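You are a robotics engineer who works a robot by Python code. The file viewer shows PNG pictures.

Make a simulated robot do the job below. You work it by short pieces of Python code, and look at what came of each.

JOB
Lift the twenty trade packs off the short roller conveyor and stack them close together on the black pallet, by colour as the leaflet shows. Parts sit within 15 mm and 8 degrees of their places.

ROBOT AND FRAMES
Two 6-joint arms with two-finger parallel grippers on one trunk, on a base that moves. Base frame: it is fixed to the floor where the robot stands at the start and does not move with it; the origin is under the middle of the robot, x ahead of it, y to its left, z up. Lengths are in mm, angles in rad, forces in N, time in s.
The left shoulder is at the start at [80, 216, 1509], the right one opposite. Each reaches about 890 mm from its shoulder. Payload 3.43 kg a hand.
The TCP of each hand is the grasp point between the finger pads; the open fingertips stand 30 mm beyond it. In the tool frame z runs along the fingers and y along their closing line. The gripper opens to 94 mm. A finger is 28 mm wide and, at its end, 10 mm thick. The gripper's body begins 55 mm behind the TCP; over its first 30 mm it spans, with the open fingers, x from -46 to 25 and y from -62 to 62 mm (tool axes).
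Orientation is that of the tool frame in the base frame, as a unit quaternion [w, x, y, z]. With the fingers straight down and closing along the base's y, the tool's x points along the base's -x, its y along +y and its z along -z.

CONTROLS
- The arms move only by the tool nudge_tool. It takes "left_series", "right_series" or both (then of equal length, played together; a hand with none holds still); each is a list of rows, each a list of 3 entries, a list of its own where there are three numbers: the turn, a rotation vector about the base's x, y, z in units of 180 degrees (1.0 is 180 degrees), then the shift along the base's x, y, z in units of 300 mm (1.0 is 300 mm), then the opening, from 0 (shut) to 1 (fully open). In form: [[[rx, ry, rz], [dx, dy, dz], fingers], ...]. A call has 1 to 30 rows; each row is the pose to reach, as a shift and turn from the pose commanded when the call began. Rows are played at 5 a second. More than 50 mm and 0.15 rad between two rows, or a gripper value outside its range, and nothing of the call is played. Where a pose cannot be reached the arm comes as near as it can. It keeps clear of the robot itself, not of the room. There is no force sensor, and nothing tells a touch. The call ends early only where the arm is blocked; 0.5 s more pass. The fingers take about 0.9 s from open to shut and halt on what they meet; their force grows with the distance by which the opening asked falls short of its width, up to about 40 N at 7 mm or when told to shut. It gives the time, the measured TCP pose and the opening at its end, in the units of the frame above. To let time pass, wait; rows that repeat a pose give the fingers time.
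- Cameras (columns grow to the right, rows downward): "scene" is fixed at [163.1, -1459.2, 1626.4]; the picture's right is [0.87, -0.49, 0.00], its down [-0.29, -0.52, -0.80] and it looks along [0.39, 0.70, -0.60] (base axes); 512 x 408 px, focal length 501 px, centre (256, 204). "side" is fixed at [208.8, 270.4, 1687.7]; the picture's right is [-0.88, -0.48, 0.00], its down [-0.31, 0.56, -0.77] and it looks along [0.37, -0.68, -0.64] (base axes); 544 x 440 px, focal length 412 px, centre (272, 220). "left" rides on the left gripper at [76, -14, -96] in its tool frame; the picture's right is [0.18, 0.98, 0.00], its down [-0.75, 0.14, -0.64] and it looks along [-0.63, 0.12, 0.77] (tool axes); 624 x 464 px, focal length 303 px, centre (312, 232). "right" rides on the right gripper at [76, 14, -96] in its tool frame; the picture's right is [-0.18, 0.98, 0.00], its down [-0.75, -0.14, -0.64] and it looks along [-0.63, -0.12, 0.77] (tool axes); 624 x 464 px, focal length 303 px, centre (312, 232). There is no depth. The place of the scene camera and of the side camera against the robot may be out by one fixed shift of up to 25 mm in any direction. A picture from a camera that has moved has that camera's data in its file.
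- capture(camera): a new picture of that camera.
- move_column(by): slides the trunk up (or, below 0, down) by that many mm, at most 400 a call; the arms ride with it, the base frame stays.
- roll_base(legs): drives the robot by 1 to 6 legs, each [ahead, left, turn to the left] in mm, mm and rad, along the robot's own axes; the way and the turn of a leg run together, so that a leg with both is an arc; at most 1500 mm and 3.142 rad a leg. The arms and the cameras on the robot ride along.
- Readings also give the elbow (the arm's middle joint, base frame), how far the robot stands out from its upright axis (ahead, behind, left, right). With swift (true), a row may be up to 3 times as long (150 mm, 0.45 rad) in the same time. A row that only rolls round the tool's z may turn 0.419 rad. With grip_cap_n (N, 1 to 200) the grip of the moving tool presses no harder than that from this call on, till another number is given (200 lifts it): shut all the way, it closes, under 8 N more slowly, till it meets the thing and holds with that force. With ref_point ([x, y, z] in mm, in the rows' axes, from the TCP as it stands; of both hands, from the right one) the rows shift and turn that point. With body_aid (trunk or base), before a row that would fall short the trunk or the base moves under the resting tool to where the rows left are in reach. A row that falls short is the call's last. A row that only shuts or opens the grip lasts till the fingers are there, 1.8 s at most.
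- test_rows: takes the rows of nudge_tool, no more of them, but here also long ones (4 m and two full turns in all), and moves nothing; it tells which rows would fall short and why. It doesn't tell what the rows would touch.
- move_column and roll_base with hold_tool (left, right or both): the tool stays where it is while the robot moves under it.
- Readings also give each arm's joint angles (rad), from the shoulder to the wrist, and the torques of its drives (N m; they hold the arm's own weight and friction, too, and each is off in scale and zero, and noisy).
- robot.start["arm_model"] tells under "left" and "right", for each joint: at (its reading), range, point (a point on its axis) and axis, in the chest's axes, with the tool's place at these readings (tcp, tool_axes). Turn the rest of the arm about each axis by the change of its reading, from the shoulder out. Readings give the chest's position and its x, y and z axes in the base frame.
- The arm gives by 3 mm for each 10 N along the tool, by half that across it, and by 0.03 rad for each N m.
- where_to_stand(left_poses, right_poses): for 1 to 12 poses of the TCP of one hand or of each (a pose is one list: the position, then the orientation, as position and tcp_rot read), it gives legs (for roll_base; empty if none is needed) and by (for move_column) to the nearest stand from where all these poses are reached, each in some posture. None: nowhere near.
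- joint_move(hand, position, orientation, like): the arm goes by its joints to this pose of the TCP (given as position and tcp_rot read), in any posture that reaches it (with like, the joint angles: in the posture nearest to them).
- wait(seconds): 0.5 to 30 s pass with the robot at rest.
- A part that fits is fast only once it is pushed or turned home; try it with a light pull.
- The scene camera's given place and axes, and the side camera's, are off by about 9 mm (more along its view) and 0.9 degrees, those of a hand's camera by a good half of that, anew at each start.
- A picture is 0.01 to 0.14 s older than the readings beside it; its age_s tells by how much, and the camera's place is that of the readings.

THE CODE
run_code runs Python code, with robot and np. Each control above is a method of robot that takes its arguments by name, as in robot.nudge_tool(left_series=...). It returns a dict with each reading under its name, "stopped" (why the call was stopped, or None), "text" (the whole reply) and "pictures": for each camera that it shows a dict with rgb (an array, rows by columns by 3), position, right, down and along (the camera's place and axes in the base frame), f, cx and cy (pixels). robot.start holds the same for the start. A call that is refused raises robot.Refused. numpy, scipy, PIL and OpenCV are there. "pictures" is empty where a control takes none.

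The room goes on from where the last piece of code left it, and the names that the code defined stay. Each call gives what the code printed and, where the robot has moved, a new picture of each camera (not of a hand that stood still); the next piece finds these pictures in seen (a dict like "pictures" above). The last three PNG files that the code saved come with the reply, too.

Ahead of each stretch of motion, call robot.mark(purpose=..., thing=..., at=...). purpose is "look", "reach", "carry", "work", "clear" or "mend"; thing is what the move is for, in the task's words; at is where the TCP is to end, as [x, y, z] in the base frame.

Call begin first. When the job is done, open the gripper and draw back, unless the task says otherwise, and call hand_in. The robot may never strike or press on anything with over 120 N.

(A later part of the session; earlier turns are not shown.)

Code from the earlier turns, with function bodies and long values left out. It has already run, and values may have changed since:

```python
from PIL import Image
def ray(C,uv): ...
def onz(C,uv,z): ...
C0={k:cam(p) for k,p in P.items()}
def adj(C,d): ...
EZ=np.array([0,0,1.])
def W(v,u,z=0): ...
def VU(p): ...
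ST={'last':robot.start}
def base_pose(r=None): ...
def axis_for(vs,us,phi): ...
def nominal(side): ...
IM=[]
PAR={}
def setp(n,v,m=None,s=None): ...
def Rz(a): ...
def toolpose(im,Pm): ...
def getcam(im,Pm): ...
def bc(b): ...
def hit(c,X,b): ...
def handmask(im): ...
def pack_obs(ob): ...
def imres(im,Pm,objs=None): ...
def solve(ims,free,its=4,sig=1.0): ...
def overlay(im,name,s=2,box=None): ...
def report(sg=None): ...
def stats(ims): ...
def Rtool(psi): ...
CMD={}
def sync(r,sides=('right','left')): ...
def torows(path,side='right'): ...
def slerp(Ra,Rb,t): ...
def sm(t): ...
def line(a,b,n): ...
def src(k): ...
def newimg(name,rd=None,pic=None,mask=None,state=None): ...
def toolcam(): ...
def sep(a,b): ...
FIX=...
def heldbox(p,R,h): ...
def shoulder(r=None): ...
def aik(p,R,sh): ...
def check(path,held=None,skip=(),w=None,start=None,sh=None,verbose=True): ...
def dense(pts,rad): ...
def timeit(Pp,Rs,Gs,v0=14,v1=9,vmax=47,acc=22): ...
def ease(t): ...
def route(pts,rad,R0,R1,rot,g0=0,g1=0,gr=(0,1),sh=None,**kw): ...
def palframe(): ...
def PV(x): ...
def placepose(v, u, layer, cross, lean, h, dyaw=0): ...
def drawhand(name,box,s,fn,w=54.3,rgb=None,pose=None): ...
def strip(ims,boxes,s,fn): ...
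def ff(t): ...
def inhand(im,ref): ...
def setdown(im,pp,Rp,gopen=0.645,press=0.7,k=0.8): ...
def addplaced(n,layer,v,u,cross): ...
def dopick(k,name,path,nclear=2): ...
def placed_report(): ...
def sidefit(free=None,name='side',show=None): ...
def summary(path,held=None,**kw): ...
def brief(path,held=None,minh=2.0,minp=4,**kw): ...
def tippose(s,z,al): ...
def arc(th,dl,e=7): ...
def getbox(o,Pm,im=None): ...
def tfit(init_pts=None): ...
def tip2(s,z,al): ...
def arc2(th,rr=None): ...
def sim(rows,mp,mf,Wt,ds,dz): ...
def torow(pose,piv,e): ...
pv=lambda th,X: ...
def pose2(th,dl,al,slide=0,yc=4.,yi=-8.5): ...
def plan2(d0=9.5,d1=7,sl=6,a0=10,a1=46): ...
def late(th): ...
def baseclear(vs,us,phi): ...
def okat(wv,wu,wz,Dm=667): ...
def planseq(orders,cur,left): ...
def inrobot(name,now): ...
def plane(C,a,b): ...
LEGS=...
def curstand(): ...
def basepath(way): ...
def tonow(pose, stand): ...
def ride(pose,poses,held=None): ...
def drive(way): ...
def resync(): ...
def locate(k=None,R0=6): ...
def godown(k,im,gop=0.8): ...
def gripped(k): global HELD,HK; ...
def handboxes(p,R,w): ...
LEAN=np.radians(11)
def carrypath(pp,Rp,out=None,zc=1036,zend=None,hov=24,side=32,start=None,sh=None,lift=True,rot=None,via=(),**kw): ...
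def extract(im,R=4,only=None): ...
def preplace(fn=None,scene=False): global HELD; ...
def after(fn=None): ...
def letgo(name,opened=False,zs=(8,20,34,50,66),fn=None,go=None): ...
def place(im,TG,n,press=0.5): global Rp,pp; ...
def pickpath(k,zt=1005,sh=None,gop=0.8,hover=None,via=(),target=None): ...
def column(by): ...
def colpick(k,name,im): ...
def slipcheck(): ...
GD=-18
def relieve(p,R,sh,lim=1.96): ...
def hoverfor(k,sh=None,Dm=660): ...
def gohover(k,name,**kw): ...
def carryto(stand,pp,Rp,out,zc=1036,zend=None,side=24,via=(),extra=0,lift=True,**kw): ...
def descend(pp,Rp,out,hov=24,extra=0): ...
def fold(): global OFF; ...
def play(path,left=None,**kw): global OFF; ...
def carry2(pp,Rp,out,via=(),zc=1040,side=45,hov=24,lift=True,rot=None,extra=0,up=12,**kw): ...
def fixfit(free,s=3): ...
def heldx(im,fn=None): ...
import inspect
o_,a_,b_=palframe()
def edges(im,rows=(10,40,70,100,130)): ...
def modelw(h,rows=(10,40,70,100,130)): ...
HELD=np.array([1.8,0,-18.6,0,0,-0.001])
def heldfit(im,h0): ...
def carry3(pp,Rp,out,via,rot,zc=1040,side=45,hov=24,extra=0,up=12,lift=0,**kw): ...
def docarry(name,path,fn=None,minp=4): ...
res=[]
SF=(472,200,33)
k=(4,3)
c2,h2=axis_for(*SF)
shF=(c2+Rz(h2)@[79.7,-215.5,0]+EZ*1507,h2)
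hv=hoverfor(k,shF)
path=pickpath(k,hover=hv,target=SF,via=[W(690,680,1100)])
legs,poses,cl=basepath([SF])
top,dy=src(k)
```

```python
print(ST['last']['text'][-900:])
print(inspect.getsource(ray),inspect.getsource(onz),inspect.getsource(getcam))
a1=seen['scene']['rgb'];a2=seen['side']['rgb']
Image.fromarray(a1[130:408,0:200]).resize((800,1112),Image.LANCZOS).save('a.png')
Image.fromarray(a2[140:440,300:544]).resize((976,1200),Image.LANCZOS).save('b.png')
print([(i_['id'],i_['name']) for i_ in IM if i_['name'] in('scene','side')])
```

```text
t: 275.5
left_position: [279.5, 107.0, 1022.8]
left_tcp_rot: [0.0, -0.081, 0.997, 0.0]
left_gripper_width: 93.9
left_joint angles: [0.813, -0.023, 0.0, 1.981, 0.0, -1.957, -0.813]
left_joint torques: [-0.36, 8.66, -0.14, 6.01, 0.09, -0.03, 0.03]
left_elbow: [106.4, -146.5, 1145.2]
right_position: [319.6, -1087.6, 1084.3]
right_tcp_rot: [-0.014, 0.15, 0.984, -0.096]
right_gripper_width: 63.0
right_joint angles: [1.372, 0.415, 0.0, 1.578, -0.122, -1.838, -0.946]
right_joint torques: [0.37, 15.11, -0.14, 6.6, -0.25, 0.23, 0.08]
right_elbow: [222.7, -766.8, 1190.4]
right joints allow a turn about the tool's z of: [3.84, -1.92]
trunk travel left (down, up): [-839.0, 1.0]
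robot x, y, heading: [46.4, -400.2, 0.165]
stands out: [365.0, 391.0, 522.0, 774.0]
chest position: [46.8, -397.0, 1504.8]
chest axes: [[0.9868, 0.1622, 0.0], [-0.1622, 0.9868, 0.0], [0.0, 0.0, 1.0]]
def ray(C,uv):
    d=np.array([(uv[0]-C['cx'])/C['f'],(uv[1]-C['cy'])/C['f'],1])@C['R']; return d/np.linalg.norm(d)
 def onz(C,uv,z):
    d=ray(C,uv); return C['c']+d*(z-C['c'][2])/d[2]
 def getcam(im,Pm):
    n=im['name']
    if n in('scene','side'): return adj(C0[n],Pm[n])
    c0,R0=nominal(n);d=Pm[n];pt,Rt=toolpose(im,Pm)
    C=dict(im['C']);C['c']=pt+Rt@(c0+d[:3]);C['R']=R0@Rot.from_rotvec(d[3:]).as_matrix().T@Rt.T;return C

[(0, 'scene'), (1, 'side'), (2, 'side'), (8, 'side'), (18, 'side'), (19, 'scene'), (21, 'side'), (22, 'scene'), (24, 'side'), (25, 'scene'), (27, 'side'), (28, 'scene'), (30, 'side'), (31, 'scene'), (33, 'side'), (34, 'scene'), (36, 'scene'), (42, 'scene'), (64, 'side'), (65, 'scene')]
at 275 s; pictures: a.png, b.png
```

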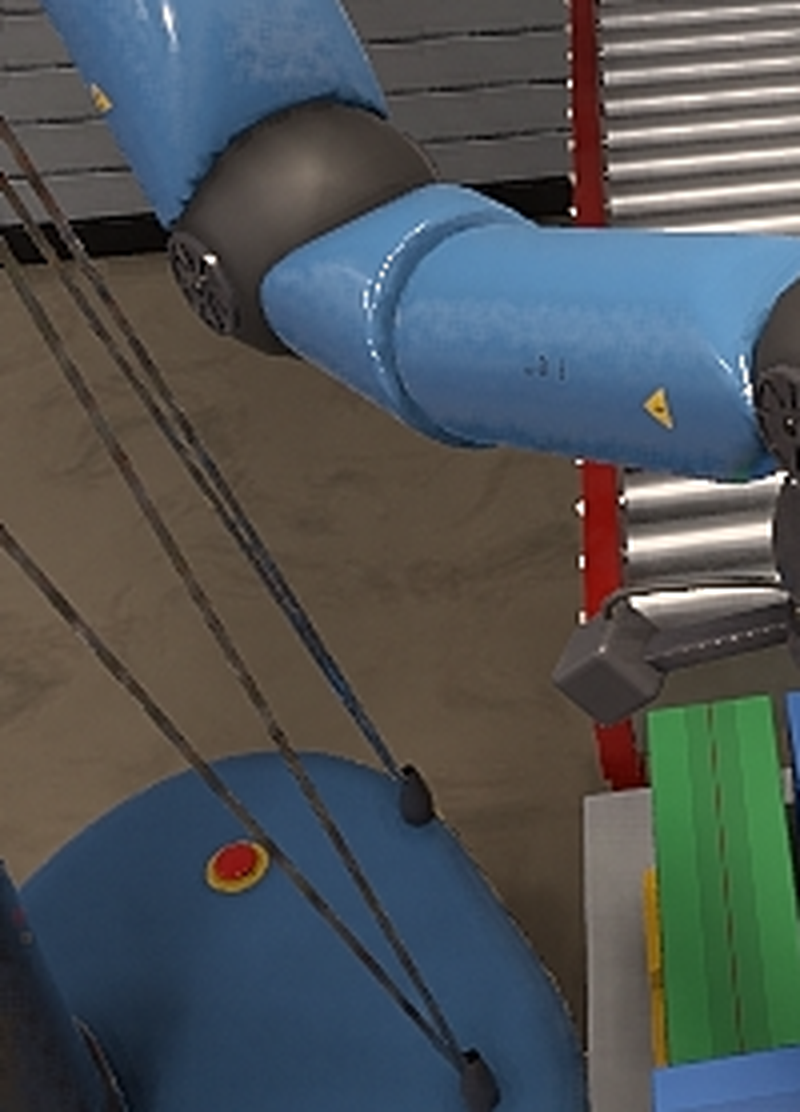

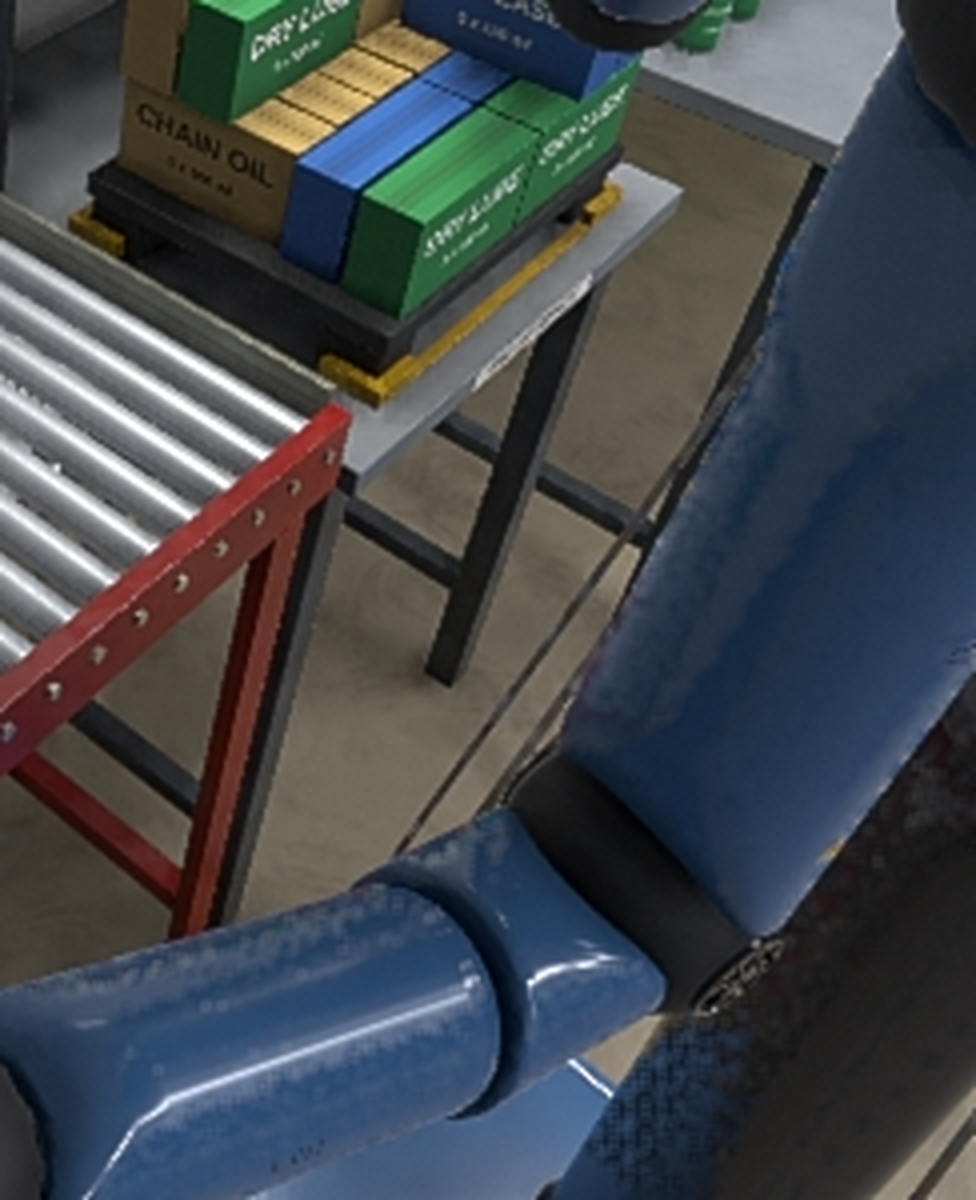

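```python
Cs=adj(C0['scene'],PAR['scene']);Cd=adj(C0['side'],PAR['side']);cb,hb=base_pose();cb=cb*[1,1,0]
def pln(C,a,b):
    n=np.cross(ray(C,a),ray(C,b));n/=np.linalg.norm(n);return n,n@C['c']
SW={'A1':((102.5,325),(0,160)),'A2':((102.5,325),(0,175)),'B1':((117.5,395),(0,191)),'B2':((117.5,395),(0,262.5))}
DW={'s1':((400,352.5),(490,227.5)),'s2':((423.8,342.5),(450,302.5))}
for a,(p1,p2) in SW.items():
    for b,(q1,q2) in DW.items():
        n1,d1=pln(Cs,p1,p2);n2,d2=pln(Cd,q1,q2);o=[]
        for z in (250,760,1100):
            X=np.linalg.solve(np.array([n1,n2,EZ]),[d1,d2,z]);o.append((Rz(-hb)@(X-cb)).round().tolist())
        r_=ray(Cs,p1);X=Cs['c']+r_*(d2-n2@Cs['c'])/(n2@r_)
        print(a,b,o,'anchor',(Rz(-hb)@(X-cb)).round())
for z in (200,250,300,350):
    print(z,[(Rz(-hb)@(onz(Cs,p,z)-cb)).round().tolist() for p in ((104,335),(120,406),(59.5,346.5))])
```

```text
A1 s1 [[230.0, 23.0, 250.0], [131.0, -17.0, 760.0], [65.0, -44.0, 1100.0]] anchor [195.   9. 429.]
A1 s2 [[233.0, 192.0, 250.0], [133.0, 80.0, 760.0], [66.0, 6.0, 1100.0]] anchor [241. 200. 210.]
A2 s1 [[234.0, 34.0, 250.0], [123.0, -37.0, 760.0], [48.0, -84.0, 1100.0]] anchor [195.   9. 429.]
A2 s2 [[232.0, 190.0, 250.0], [122.0, 52.0, 760.0], [48.0, -40.0, 1100.0]] anchor [241. 200. 210.]
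B1 s1 [[156.0, -157.0, 250.0], [84.0, -133.0, 760.0], [35.0, -116.0, 1100.0]] anchor [ 148. -154.  312.]
B1 s2 [[159.0, 2.0, 250.0], [85.0, -41.0, 760.0], [36.0, -71.0, 1100.0]] anchor [188.  19.  55.]
B2 s1 [[162.0, -144.0, 250.0], [45.0, -227.0, 760.0], [-33.0, -283.0, 1100.0]] anchor [ 148. -154.  312.]
B2 s2 [[146.0, -32.0, 250.0], [37.0, -167.0, 760.0], [-36.0, -256.0, 1100.0]] anchor [188.  19.  55.]
200 [[229.0, 165.0, 200.0], [155.0, -118.0, 200.0], [88.0, 210.0, 200.0]]
250 [[219.0, 122.0, 250.0], [147.0, -150.0, 250.0], [83.0, 166.0, 250.0]]
300 [[209.0, 80.0, 300.0], [140.0, -183.0, 300.0], [77.0, 123.0, 300.0]]
350 [[199.0, 38.0, 350.0], [132.0, -215.0, 350.0], [72.0, 79.0, 350.0]]
at 275 s; pictures: none, as the robot has not moved
```

```python
k=(4,3);SF=(472,200,33);way=[(360,400,29),SF]
path=pickpath(k,hover=hv,target=SF,via=[W(690,680,1100)]);brief(path)
robot.mark(purpose='reach',thing='green trade pack',at=(src(k)[0]+EZ*GD).tolist())
play(path);drive(way);im=locate(k,R0=9)
overlay(im,'a.png');pt,Rt=toolpose(im,PAR);print('to go',VU(src(k)[0]+EZ*GD-pt).round(1),curstand(),VU(np.array(ST['last']['left_position'])).round())
```

```text
rows 19 Dmax 659.0 j1 0.02 1.33 tiltmax 13.9 hand [30, 35, 40, 48, 53, 50, 49, 49, 53, 99, 99, 99, 99, 99, 99, 99, 99, 99, 99]
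t 279.7 stopped None | tcp [ 906.3  241.2 1135.7] w 75.0 | axis [ 165.9  363.6 1504.8] phi 27.07 sh [335. 519.] q [0.021, 0.958, 0.0, 0.775, 0.005, -1.735, -1.005]
   err vuz [-2.3 -0.   2.7] [ 0.0038 -0.0046  0.0014]
t 282.9 stopped None | tcp [1014.  -142.7 1135. ] w 75.0 | axis [ 289.4   56.7 1505.7] phi 33.17 sh [474. 194.] q [0.021, 0.956, 0.0, 0.775, 0.005, -1.731, -1.005]
pose corr [-0.3 -0.6  0.4] fit 99 0.17 0.97 pack moved [0.4 1.3 0. ]
to go [   0.5    9.  -233.2] [474.0444653 193.5271009  33.1664968] [ 297. -497. 1021.]
at 283 s; pictures: scene, right, left, side, a.png
```

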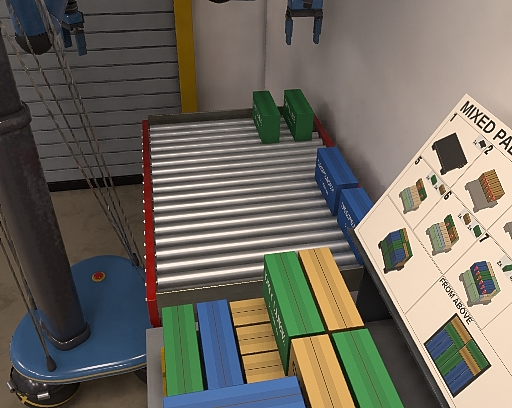

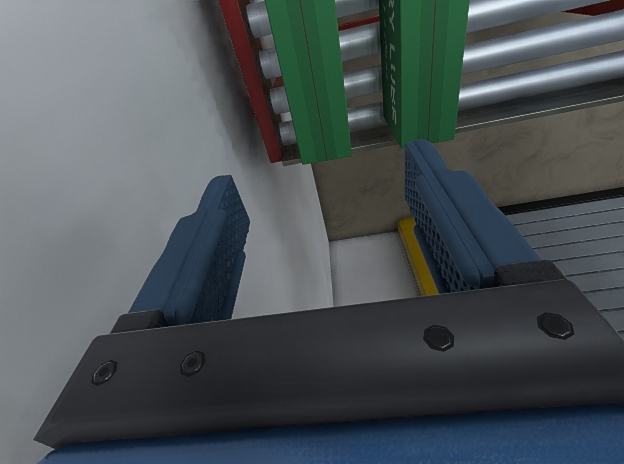

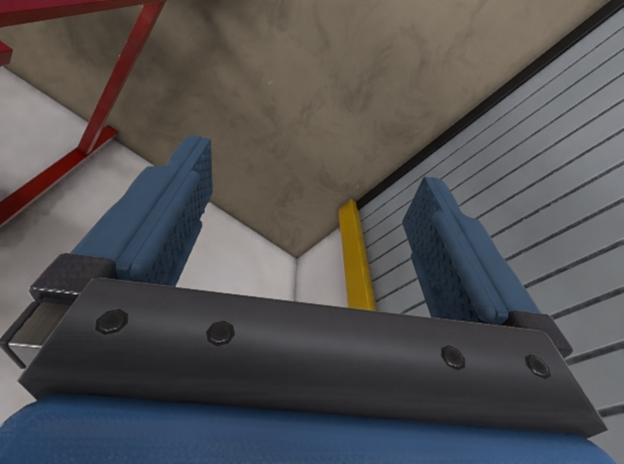

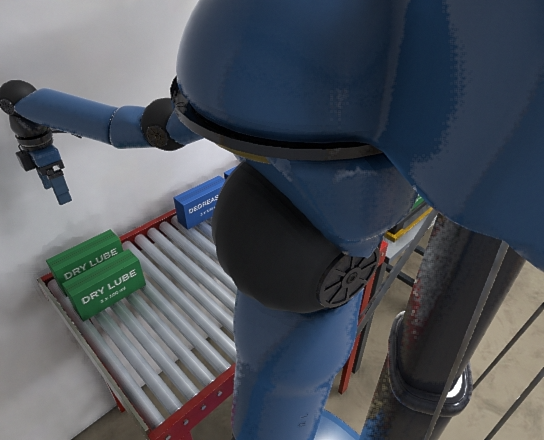

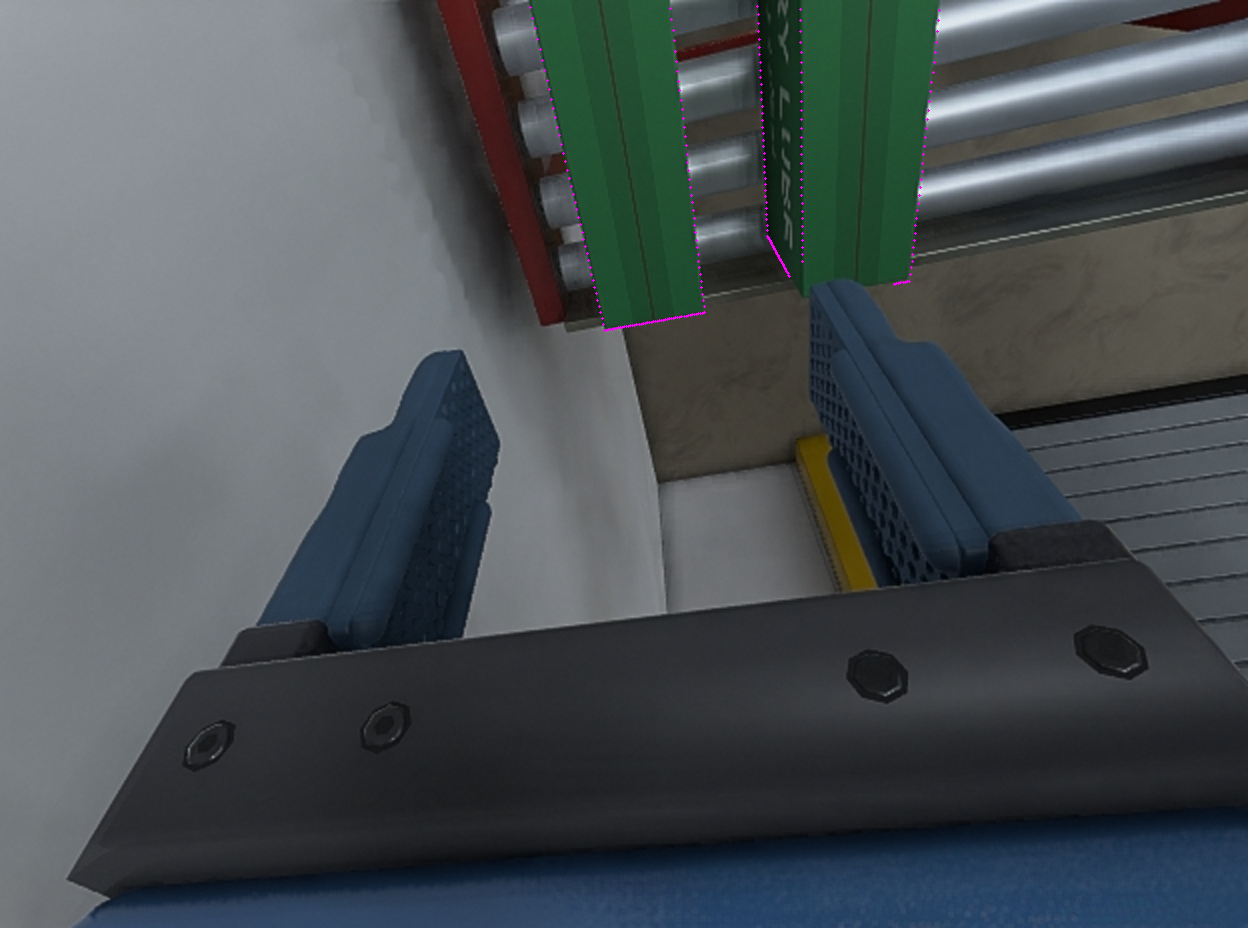

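```python
Cr=getcam(im,PAR);wv=[VU(onz(Cr,p,0))[0] for p in ((312,168),(329,240))];print('wall v',np.round(wv));assert min(wv)>1095
def colpick(k,name,im):
    top,dy=src(k);pt,Rt=toolpose(im,PAR);d=top+EZ*GD-pt;print('to go',VU(d).round(1));assert abs(VU(d)[0])<4.5 and abs(VU(d)[1])<15
    cor=pt-im['pt'];column(d[2]);p0,R0,g0=CMD['right'];pt=np.array(ST['last']['right_position'])+cor*.7;e=top+EZ*GD-pt;print('left',VU(e).round(1))
    p1=p0+(d*.25+e*.75)*[1,1,0]+EZ*(e[2] if abs(e[2])>2 else 0)
    path=[(p1,R0,g0),(p1,R0,0.)] if np.linalg.norm(p1-p0)>2.5 else [(p0,R0,0.)]
    play(path);gripped(k);return -d[2]
up_=colpick(k,'green',im)
```

```text
wall v [1121. 1116.]
to go [   0.5    9.  -233.2]
t 286.3 stopped None | tcp [1014.1 -139.7  904.1] w 75.0 | axis [ 287.8   61.5 1273.6] phi 33.16 sh [472. 198.] q [0.021, 0.958, 0.0, 0.771, 0.005, -1.73, -1.005]
left [ 0.7  5.3 -1.8]
t 287.4 stopped None | tcp [1014.  -132.1  902.8] w 59.1 | axis [ 288.1   61.6 1273.6] phi 33.15 sh [473. 198.] q [0.03, 0.939, 0.0, 0.808, 0.005, -1.744, -1.014]
   err vuz [-1.1  4.9  0.7] [0.0038 0.0036 0.0008]
held [-1.9110e+00 -1.4200e-01 -1.5288e+01  6.0000e-03 -0.0000e+00  1.0000e-03] pose corr [-0.1 -0.  -0.4]
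HELD [-1.9140e+00  0.0000e+00 -1.7027e+01  0.0000e+00  0.0000e+00  1.0000e-03] lateral -1.1
at 287 s; pictures: scene, right, left, side
```

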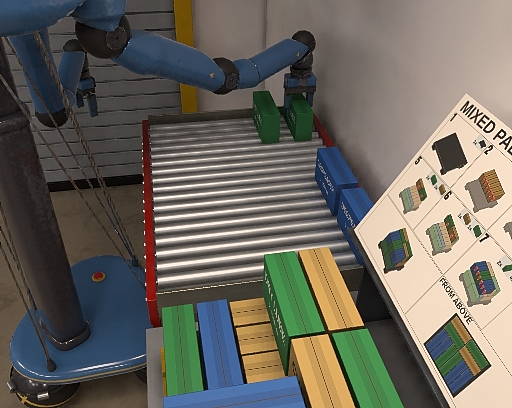

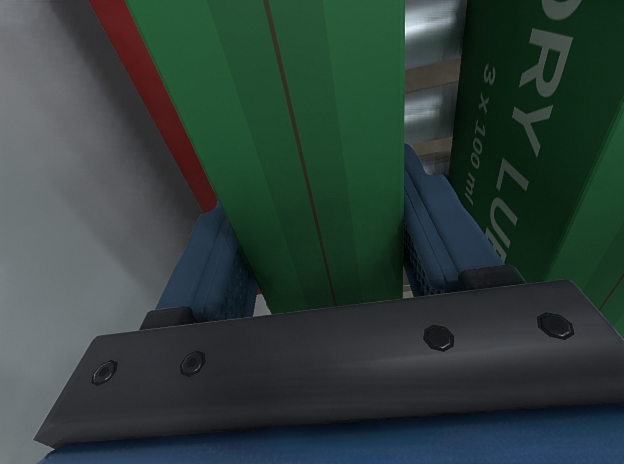

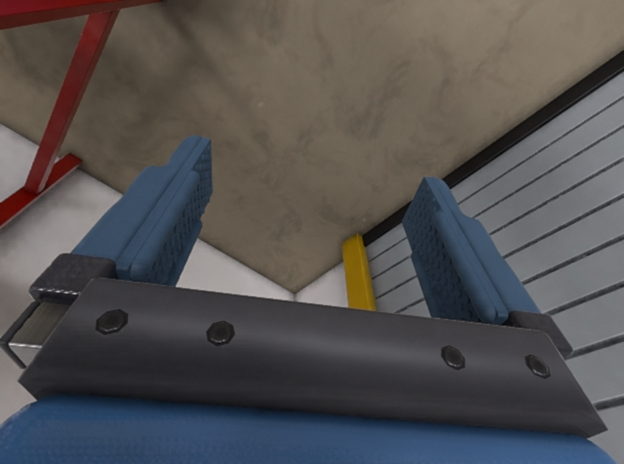

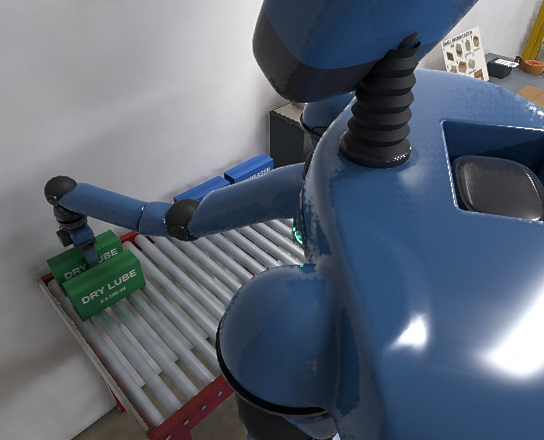

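```python
TG=(-61.5,29.5,1,True,LEAN);pp,Rp=placepose(*TG,HELD)
robot.mark(purpose='carry',thing='green trade pack',at=pp.tolist())
column(up_);slipcheck()
SG_=(465,286,27);c2,h2=axis_for(*SG_);shG=(c2+Rz(h2)@[79.7,-215.5,0]+EZ*1507,h2)
print(aik(pp,Rp,shG),VU(pp).round())
path=carryto(SG_,pp,Rp,-b_,zend=1128,side=34,via=[W(915,330,1130)],extra=-a_*8,lift=False);summary(path,HELD)
print(robot.test_rows(right_series=torows(path))['text'])
legs,poses,cl=basepath([SG_]);print(legs,cl.round(),ride(path[-1],poses,HELD))
```

```text
t 290.6 stopped None | tcp [1013.3 -134.4 1133.4] w 59.1 | axis [ 289.7   61.4 1504.5] phi 33.16 sh [474. 198.] q [0.03, 0.937, 0.0, 0.813, 0.005, -1.749, -1.014]
slip so far 1.1 [ -1.91  -0.14 -14.18   0.    -0.     0.  ]
{'q6': np.float64(1.393771883234486), 'D': np.float64(646.5520124611832), 'j1': np.float64(1.7434278151908167), 'e': array([-0.01089997, -0.99994059,  0.        ])} [ 635.  878. 1016.]
0 [1012. -124. 1135.] st 13 0.01 tilt 0.2 g 0.0 q6 1.78 D 648 j1 0.04 hand 285.3 conv pack 132.7 (s,(3,3))
1 [1007.  -98. 1135.] st 26 0.03 tilt 0.1 g 0.0 q6 1.85 D 631 j1 0.07 hand 285.0 conv pack 133.7 (s,(3,3))
2 [ 999.  -61. 1135.] st 38 0.05 tilt 0.5 g 0.0 q6 1.92 D 607 j1 0.12 hand 284.3 conv pack 133.9 (s,(3,3))
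3 [ 990.  -21. 1134.] st 41 0.07 tilt 3.2 g 0.0 q6 1.96 D 574 j1 0.17 hand 281.9 conv pack 130.3 (s,(3,3))
4 [ 981.   19. 1134.] st 41 0.09 tilt 7.4 g 0.0 q6 1.96 D 539 j1 0.23 hand 278.6 conv pack 224.6 conv
5 [ 973.   59. 1133.] st 41 0.08 tilt 10.2 g 0.0 q6 1.96 D 511 j1 0.29 hand 276.3 conv pack 221.9 conv
6 [ 964.   99. 1133.] st 41 0.07 tilt 12.2 g 0.0 q6 1.96 D 488 j1 0.36 hand 274.5 conv pack 220.1 conv
7 [ 956.  139. 1132.] st 41 0.07 tilt 13.6 g 0.0 q6 1.96 D 471 j1 0.44 hand 273.2 conv pack 131.0 (s,(4,1))
8 [ 946.  179. 1132.] st 41 0.07 tilt 14.6 g 0.0 q6 1.96 D 457 j1 0.51 hand 272.2 conv pack 132.2 (s,(4,1))
9 [ 936.  219. 1131.] st 41 0.08 tilt 15.4 g 0.0 q6 1.96 D 445 j1 0.60 hand 271.3 conv pack 131.3 (s,(4,1))
10 [ 924.  258. 1131.] st 41 0.08 tilt 15.9 g 0.0 q6 1.96 D 437 j1 0.68 hand 270.7 conv pack 131.2 (s,(4,1))
11 [ 912.  297. 1131.] st 41 0.08 tilt 16.3 g 0.0 q6 1.96 D 431 j1 0.77 hand 270.1 conv pack 130.9 (s,(4,1))
12 [ 898.  335. 1130.] st 41 0.08 tilt 16.5 g 0.0 q6 1.96 D 428 j1 0.86 hand 269.7 conv pack 130.5 (s,(4,1))
13 [ 883.  374. 1130.] st 41 0.08 tilt 16.5 g 0.0 q6 1.96 D 427 j1 0.95 hand 269.4 conv pack 218.3 conv
14 [ 866.  411. 1130.] st 41 0.08 tilt 16.4 g 0.0 q6 1.96 D 429 j1 1.04 hand 269.3 conv pack 138.9 (s,(4,0))
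15 [ 849.  448. 1129.] st 41 0.08 tilt 16.1 g 0.0 q6 1.96 D 434 j1 1.13 hand 269.2 conv pack 133.4 leaflet
16 [ 831.  485. 1129.] st 41 0.07 tilt 15.6 g 0.0 q6 1.96 D 442 j1 1.22 hand 262.2 stop pack 107.5 shelf
17 [ 811.  521. 1129.] st 41 0.07 tilt 14.9 g 0.0 q6 1.96 D 453 j1 1.31 hand 110.5 leaflet pack 84.1 shelf
18 [ 792.  557. 1129.] st 41 0.07 tilt 13.9 g 0.0 q6 1.96 D 467 j1 1.39 hand 96.4 leaflet pack 50.0 (p,14,1)
19 [ 772.  593. 1129.] st 41 0.07 tilt 12.4 g 0.0 q6 1.96 D 486 j1 1.47 hand 105.8 leaflet pack 24.9 shelf
20 [ 753.  629. 1129.] st 41 0.07 tilt 10.5 g 0.0 q6 1.96 D 509 j1 1.55 hand 77.0 (p,14,1) pack 24.1 (p,14,1)
21 [ 733.  665. 1128.] st 41 0.05 tilt 10.5 g 0.0 q6 1.92 D 529 j1 1.62 hand 75.0 (p,14,1) pack 18.2 (p,14,1)
22 [ 715.  699. 1128.] st 39 0.05 tilt 10.8 g 0.0 q6 1.87 D 548 j1 1.68 hand 64.4 (p,14,1) pack 12.8 (p,14,1)
23 [ 702.  723. 1128.] st 27 0.03 tilt 11.0 g 0.0 q6 1.84 D 563 j1 1.72 hand 61.9 (p,14,1) pack 12.7 (p,12,1)
24 [ 695.  735. 1128.] st 14 0.0 tilt 11.0 g 0.0 q6 1.82 D 571 j1 1.74 hand 61.9 (p,14,1) pack 12.7 (p,14,1)

every row is in reach
[[-28.87212972072347, -62.802176417921125, -0.10750267031325889]] [53. 55. 56. 59. 61. 64. 66. 68. 71. 74. 76. 78.] (13, ('p', 14, 1))
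at 291 s; pictures: scene, right, left, side
```

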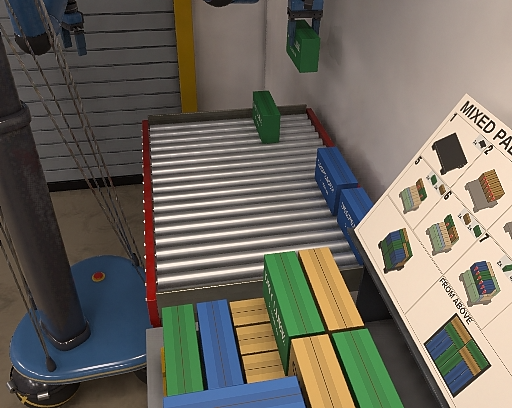

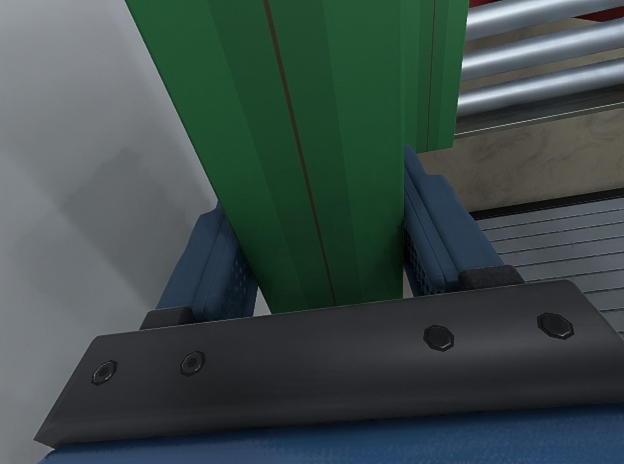

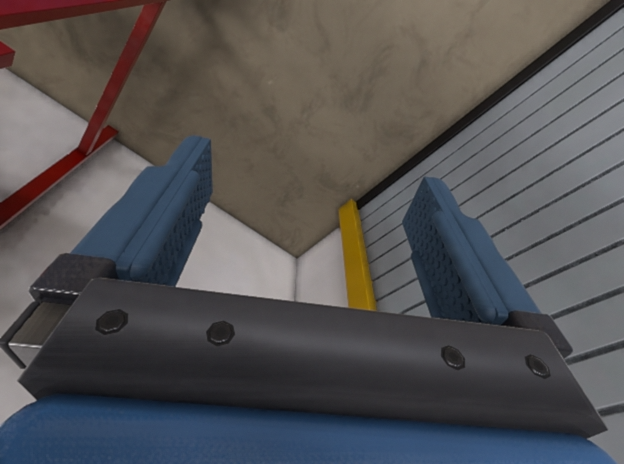

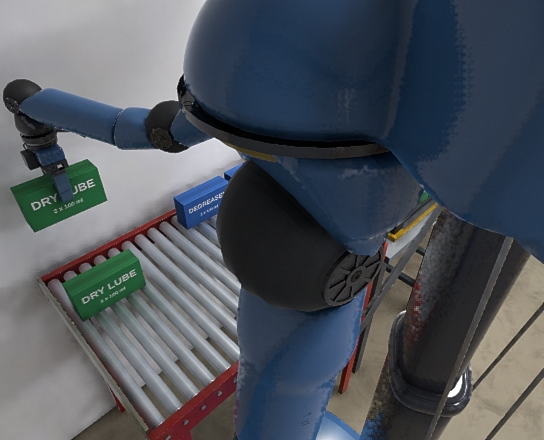

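```python
path=carryto(SG_,pp,Rp,-b_,zend=1142,side=34,via=[W(912,325,1128)],extra=-a_*8,lift=False);brief(path,HELD,minp=20)
print(ride(path[-1],poses,HELD))
robot.mark(purpose='carry',thing='green trade pack',at=pp.tolist())
r=play(path);assert r['right_gripper_width']>50;slipcheck()
drive([SG_]);im=preplace('a.png')
path=descend(pp,Rp,-b_,extra=-a_*4);summary(path,HELD)
```

```text
rows 25 Dmax 648.0 j1 0.04 1.74 tiltmax 16.9 hand [99, 99, 99, 99, 99, 99, 99, 99, 99, 99, 99, 99, 99, 99, 99, 99, 99, 99, 99, 99, 87, 86, 76, 75, 75] pack [99, 99, 99, 99, 99, 99, 99, 99, 99, 99, 99, 99, 99, 99, 99, 99, 99, 84, 49, 31, 34, 29, 25, 25, 26]
(27, ('p', 14, 1))
t 296.5 stopped None | tcp [ 696.2  737.2 1142.7] w 59.1 | axis [ 288.4   63.5 1505. ] phi 33.15 sh [473. 200.] q [1.738, 0.639, 0.0, 1.4, -0.058, -1.857, -1.297]
   err vuz [1.  2.  0.7] [ 0.0049 -0.0002  0.0018]
slip so far -0.3 [ -1.91  -0.14 -15.55   0.    -0.     0.  ]
t 298.3 stopped None | tcp [ 627.9  847.4 1141.4] w 59.1 | axis [ 295.8  134.6 1504.6] phi 26.98 sh [465. 290.] q [1.74, 0.632, 0.0, 1.412, -0.054, -1.855, -1.297]
slip 0.5 held [-1.9110e+00 -1.9600e-01 -1.4799e+01  6.0000e-03  7.0000e-03  3.0000e-03] pose corr [-0.1  0.5 -1. ] fit 129 0.14 1.0
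(1, 0) [ 61.5 158.1] -0.46 | (2, 0) [61.4 95.8] 0.75 | (3, 0) [61.4 38.6] 0.2 | (4, 0) [ 62.2 -24.3] -0.36 | (5, 0) [ 61.7 -83.9] -0.33 | (6, 0) [  59.8 -145.2] 0.02 | (7, 0) [-63.  -90.4] 0.32 | (8, 0) [-62.6  94.3] -0.1 | (9, 0) [-125.7  -89.9] 0.19 | (10, 0) [-124.7   95. ] 0.08 | (11, 1) [124.4  94.8] 0.15 | (12, 1) [123.5 -92.1] -0.05 | (13, 1) [62.9 94.4] -0.2 | (14, 1) [ 60.8 -92. ] -0.0 | (15, 1) [-61.5 155.3] 0.01 | (16, 1) [-62.7  92. ] 0.01 | 
0 [ 628.  849. 1130.] st 12 0.0 tilt 10.9 g 0.0 q6 1.82 D 571 j1 1.74 hand 84.3 (p,16,1) pack 15.1 (p,14,1)
1 [ 627.  855. 1108.] st 23 0.0 tilt 11.0 g 0.0 q6 1.75 D 583 j1 1.74 hand 61.0 (p,16,1) pack 11.6 (p,14,1)
2 [ 628.  862. 1076.] st 33 0.0 tilt 11.0 g 0.0 q6 1.65 D 602 j1 1.74 hand 28.2 (p,16,1) pack 11.3 (p,14,1)
3 [ 630.  868. 1052.] st 25 0.0 tilt 11.0 g 0.0 q6 1.56 D 617 j1 1.74 hand 15.8 (p,16,1) pack 9.4 (p,14,1)
4 [ 631.  871. 1040.] st 13 0.0 tilt 11.0 g 0.0 q6 1.52 D 625 j1 1.74 hand 12.9 (p,16,1) pack 8.3 (p,14,1)
at 298 s; pictures: scene, right, left, side, a.png
```

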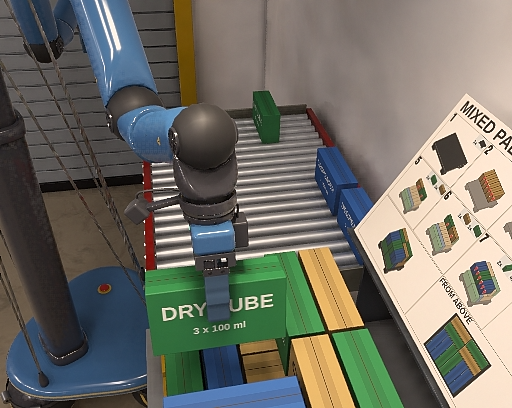

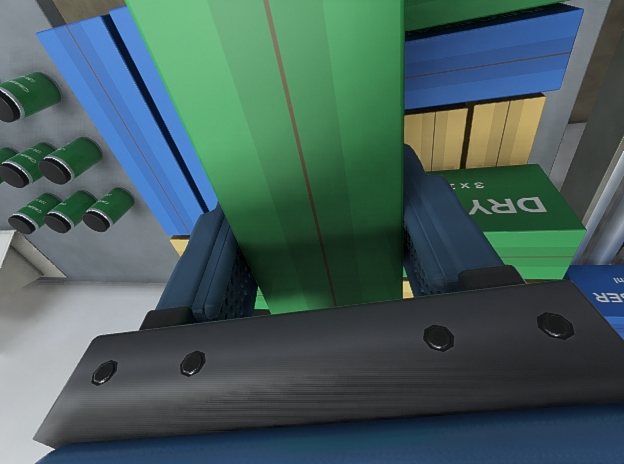

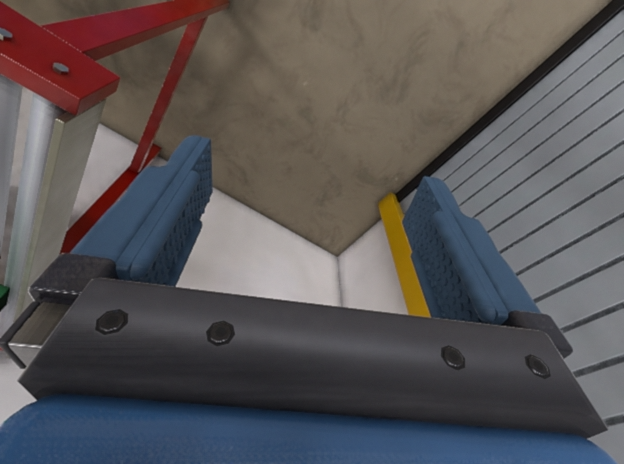

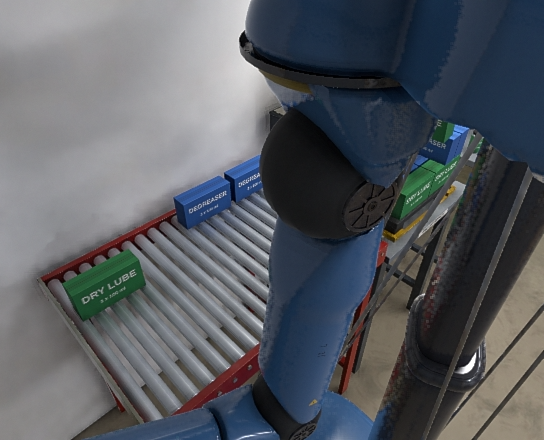

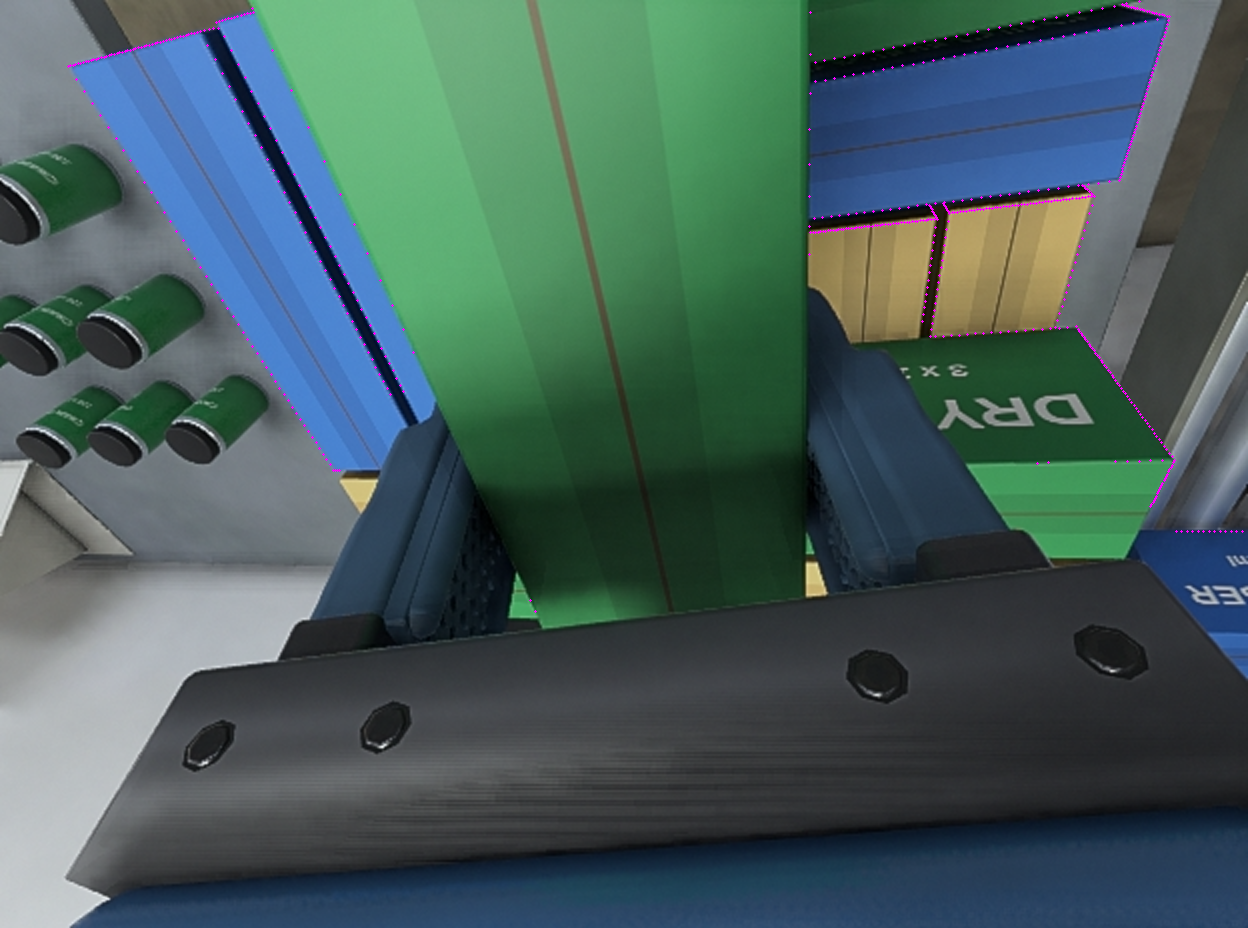

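```python
exec(inspect.getsource(heldx).replace("for n_ in('scene','side')","for n_ in('scene',)").replace('def heldx','def heldx1'))
heldx1(im,'a.png');print(HELD)
```

```text
held by fixed cameras [ -1.3  -0.1 -17.1] +- 0.4 assumed [ -1.9   0.  -16.5]
[-1.91420425e+00  0.00000000e+00 -1.65381869e+01  0.00000000e+00
  0.00000000e+00  2.70424668e-03]
at 298 s; pictures: a.png
```

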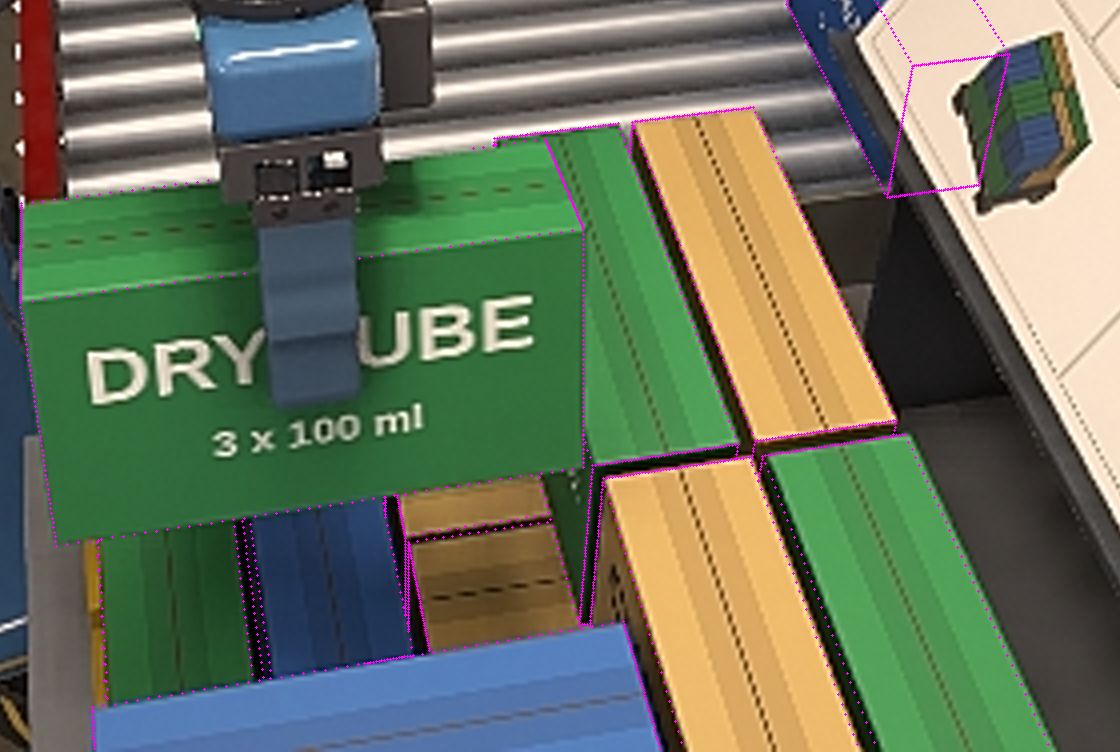

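```python
HELD[0]=-1.5
TG=(-62.3,29.5,1,True,LEAN);pp,Rp=placepose(*TG,HELD)
path=descend(pp,Rp,-b_,extra=-a_*3)
im=docarry('green',path)
k17=place(im,TG,17,press=0.2)
letgo('green',fn='a.png')
```

```text
rows 5 Dmax 625.0 j1 1.74 1.74 tiltmax 11.0 hand [84, 61, 28, 15, 12] pack [15, 11, 10, 9, 8]
t 300.4 stopped None | tcp [ 632.4  868.6 1041. ] w 59.1 | axis [ 296.5  128.7 1505.5] phi 27.0 sh [465. 285.] q [1.745, 0.656, 0.0, 1.04, -0.054, -1.508, -1.283]
   err vuz [ 0.6 -2.2  1. ] [-0.0043  0.0021  0.    ]
slip 0.2 held [-1.9110e+00 -1.4600e-01 -1.5042e+01  6.0000e-03  2.0000e-03 -0.0000e+00] pose corr [ 0.4  0.5 -1.4] fit 103 0.09 1.0
(1, 0) [ 61.5 158.1] -0.46 | (2, 0) [61.4 95.8] 0.75 | (3, 0) [61.4 38.6] 0.2 | (4, 0) [ 62.2 -24.3] -0.36 | (5, 0) [ 61.7 -84.1] -0.37 | (6, 0) [  59.8 -145.3] 0.01 | (7, 0) [-63.1 -90.4] 0.33 | (8, 0) [-62.6  94.3] -0.1 | (9, 0) [-125.7  -89.9] 0.19 | (10, 0) [-124.7   95. ] 0.08 | (11, 1) [124.4  94.8] 0.15 | (12, 1) [123.5 -92.1] -0.05 | (13, 1) [62.9 94.4] -0.2 | (14, 1) [ 60.8 -92. ] -0.0 | (15, 1) [-61.5 155.5] 0.02 | (16, 1) [-62.7  92.2] 0.15 | 
0 [ 635.  877. 1017.] st 0 0.0 tilt 11.0 g 0.68 q6 1.40 D 647 j1 1.75 hand 4.3 (p,16,1) pack 0.0 (p,4,0)

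t 301.3 stopped None | tcp [ 634.7  877.4 1019.1] w 59.1 | axis [ 296.4  128.2 1505.5] phi 27.0 sh [465. 284.] q [1.747, 0.691, 0.0, 0.908, -0.054, -1.408, -1.279]
   err vuz [ 0.2 -1.1  2.4] [-0.0066  0.0049  0.0029]
t 303.4 stopped None | tcp [ 634.1  876.7 1084.2] w 62.9 | axis [ 295.9  126.9 1504.9] phi 27.0 sh [465. 283.] q [1.744, 0.7, 0.0, 1.098, -0.061, -1.613, -1.283]
   err vuz [-0.5 -1.4  0.8] [-0.0081 -0.0047  0.    ]
last fit 31 0.15 pose corr [ 1.1  0.1 -0.1]
(1, 0) [ 61.5 158.1] -0.46 | (2, 0) [61.4 95.8] 0.75 | (3, 0) [61.4 38.6] 0.2 | (4, 0) [ 62.2 -24.3] -0.36 | (5, 0) [ 61.7 -84.2] -0.41 | (6, 0) [  59.8 -145.4] -0.0 | (7, 0) [-63.3 -90.4] 0.38 | (8, 0) [-62.6  94.3] -0.1 | (9, 0) [-125.7  -89.9] 0.19 | (10, 0) [-124.7   95. ] 0.08 | (11, 1) [124.4  94.8] 0.15 | (12, 1) [123.5 -92.1] -0.05 | (13, 1) [63.2 94.4] -0.21 | (14, 1) [ 60.7 -92. ] -0.03 | (15, 1) [-61.8 155.3] 0.06 | (16, 1) [-62.7  92.7] 0.25 | (17, 1) [-62.3  29. ] -0.32 |
at 303 s; pictures: scene, right, left, side, a.png
```

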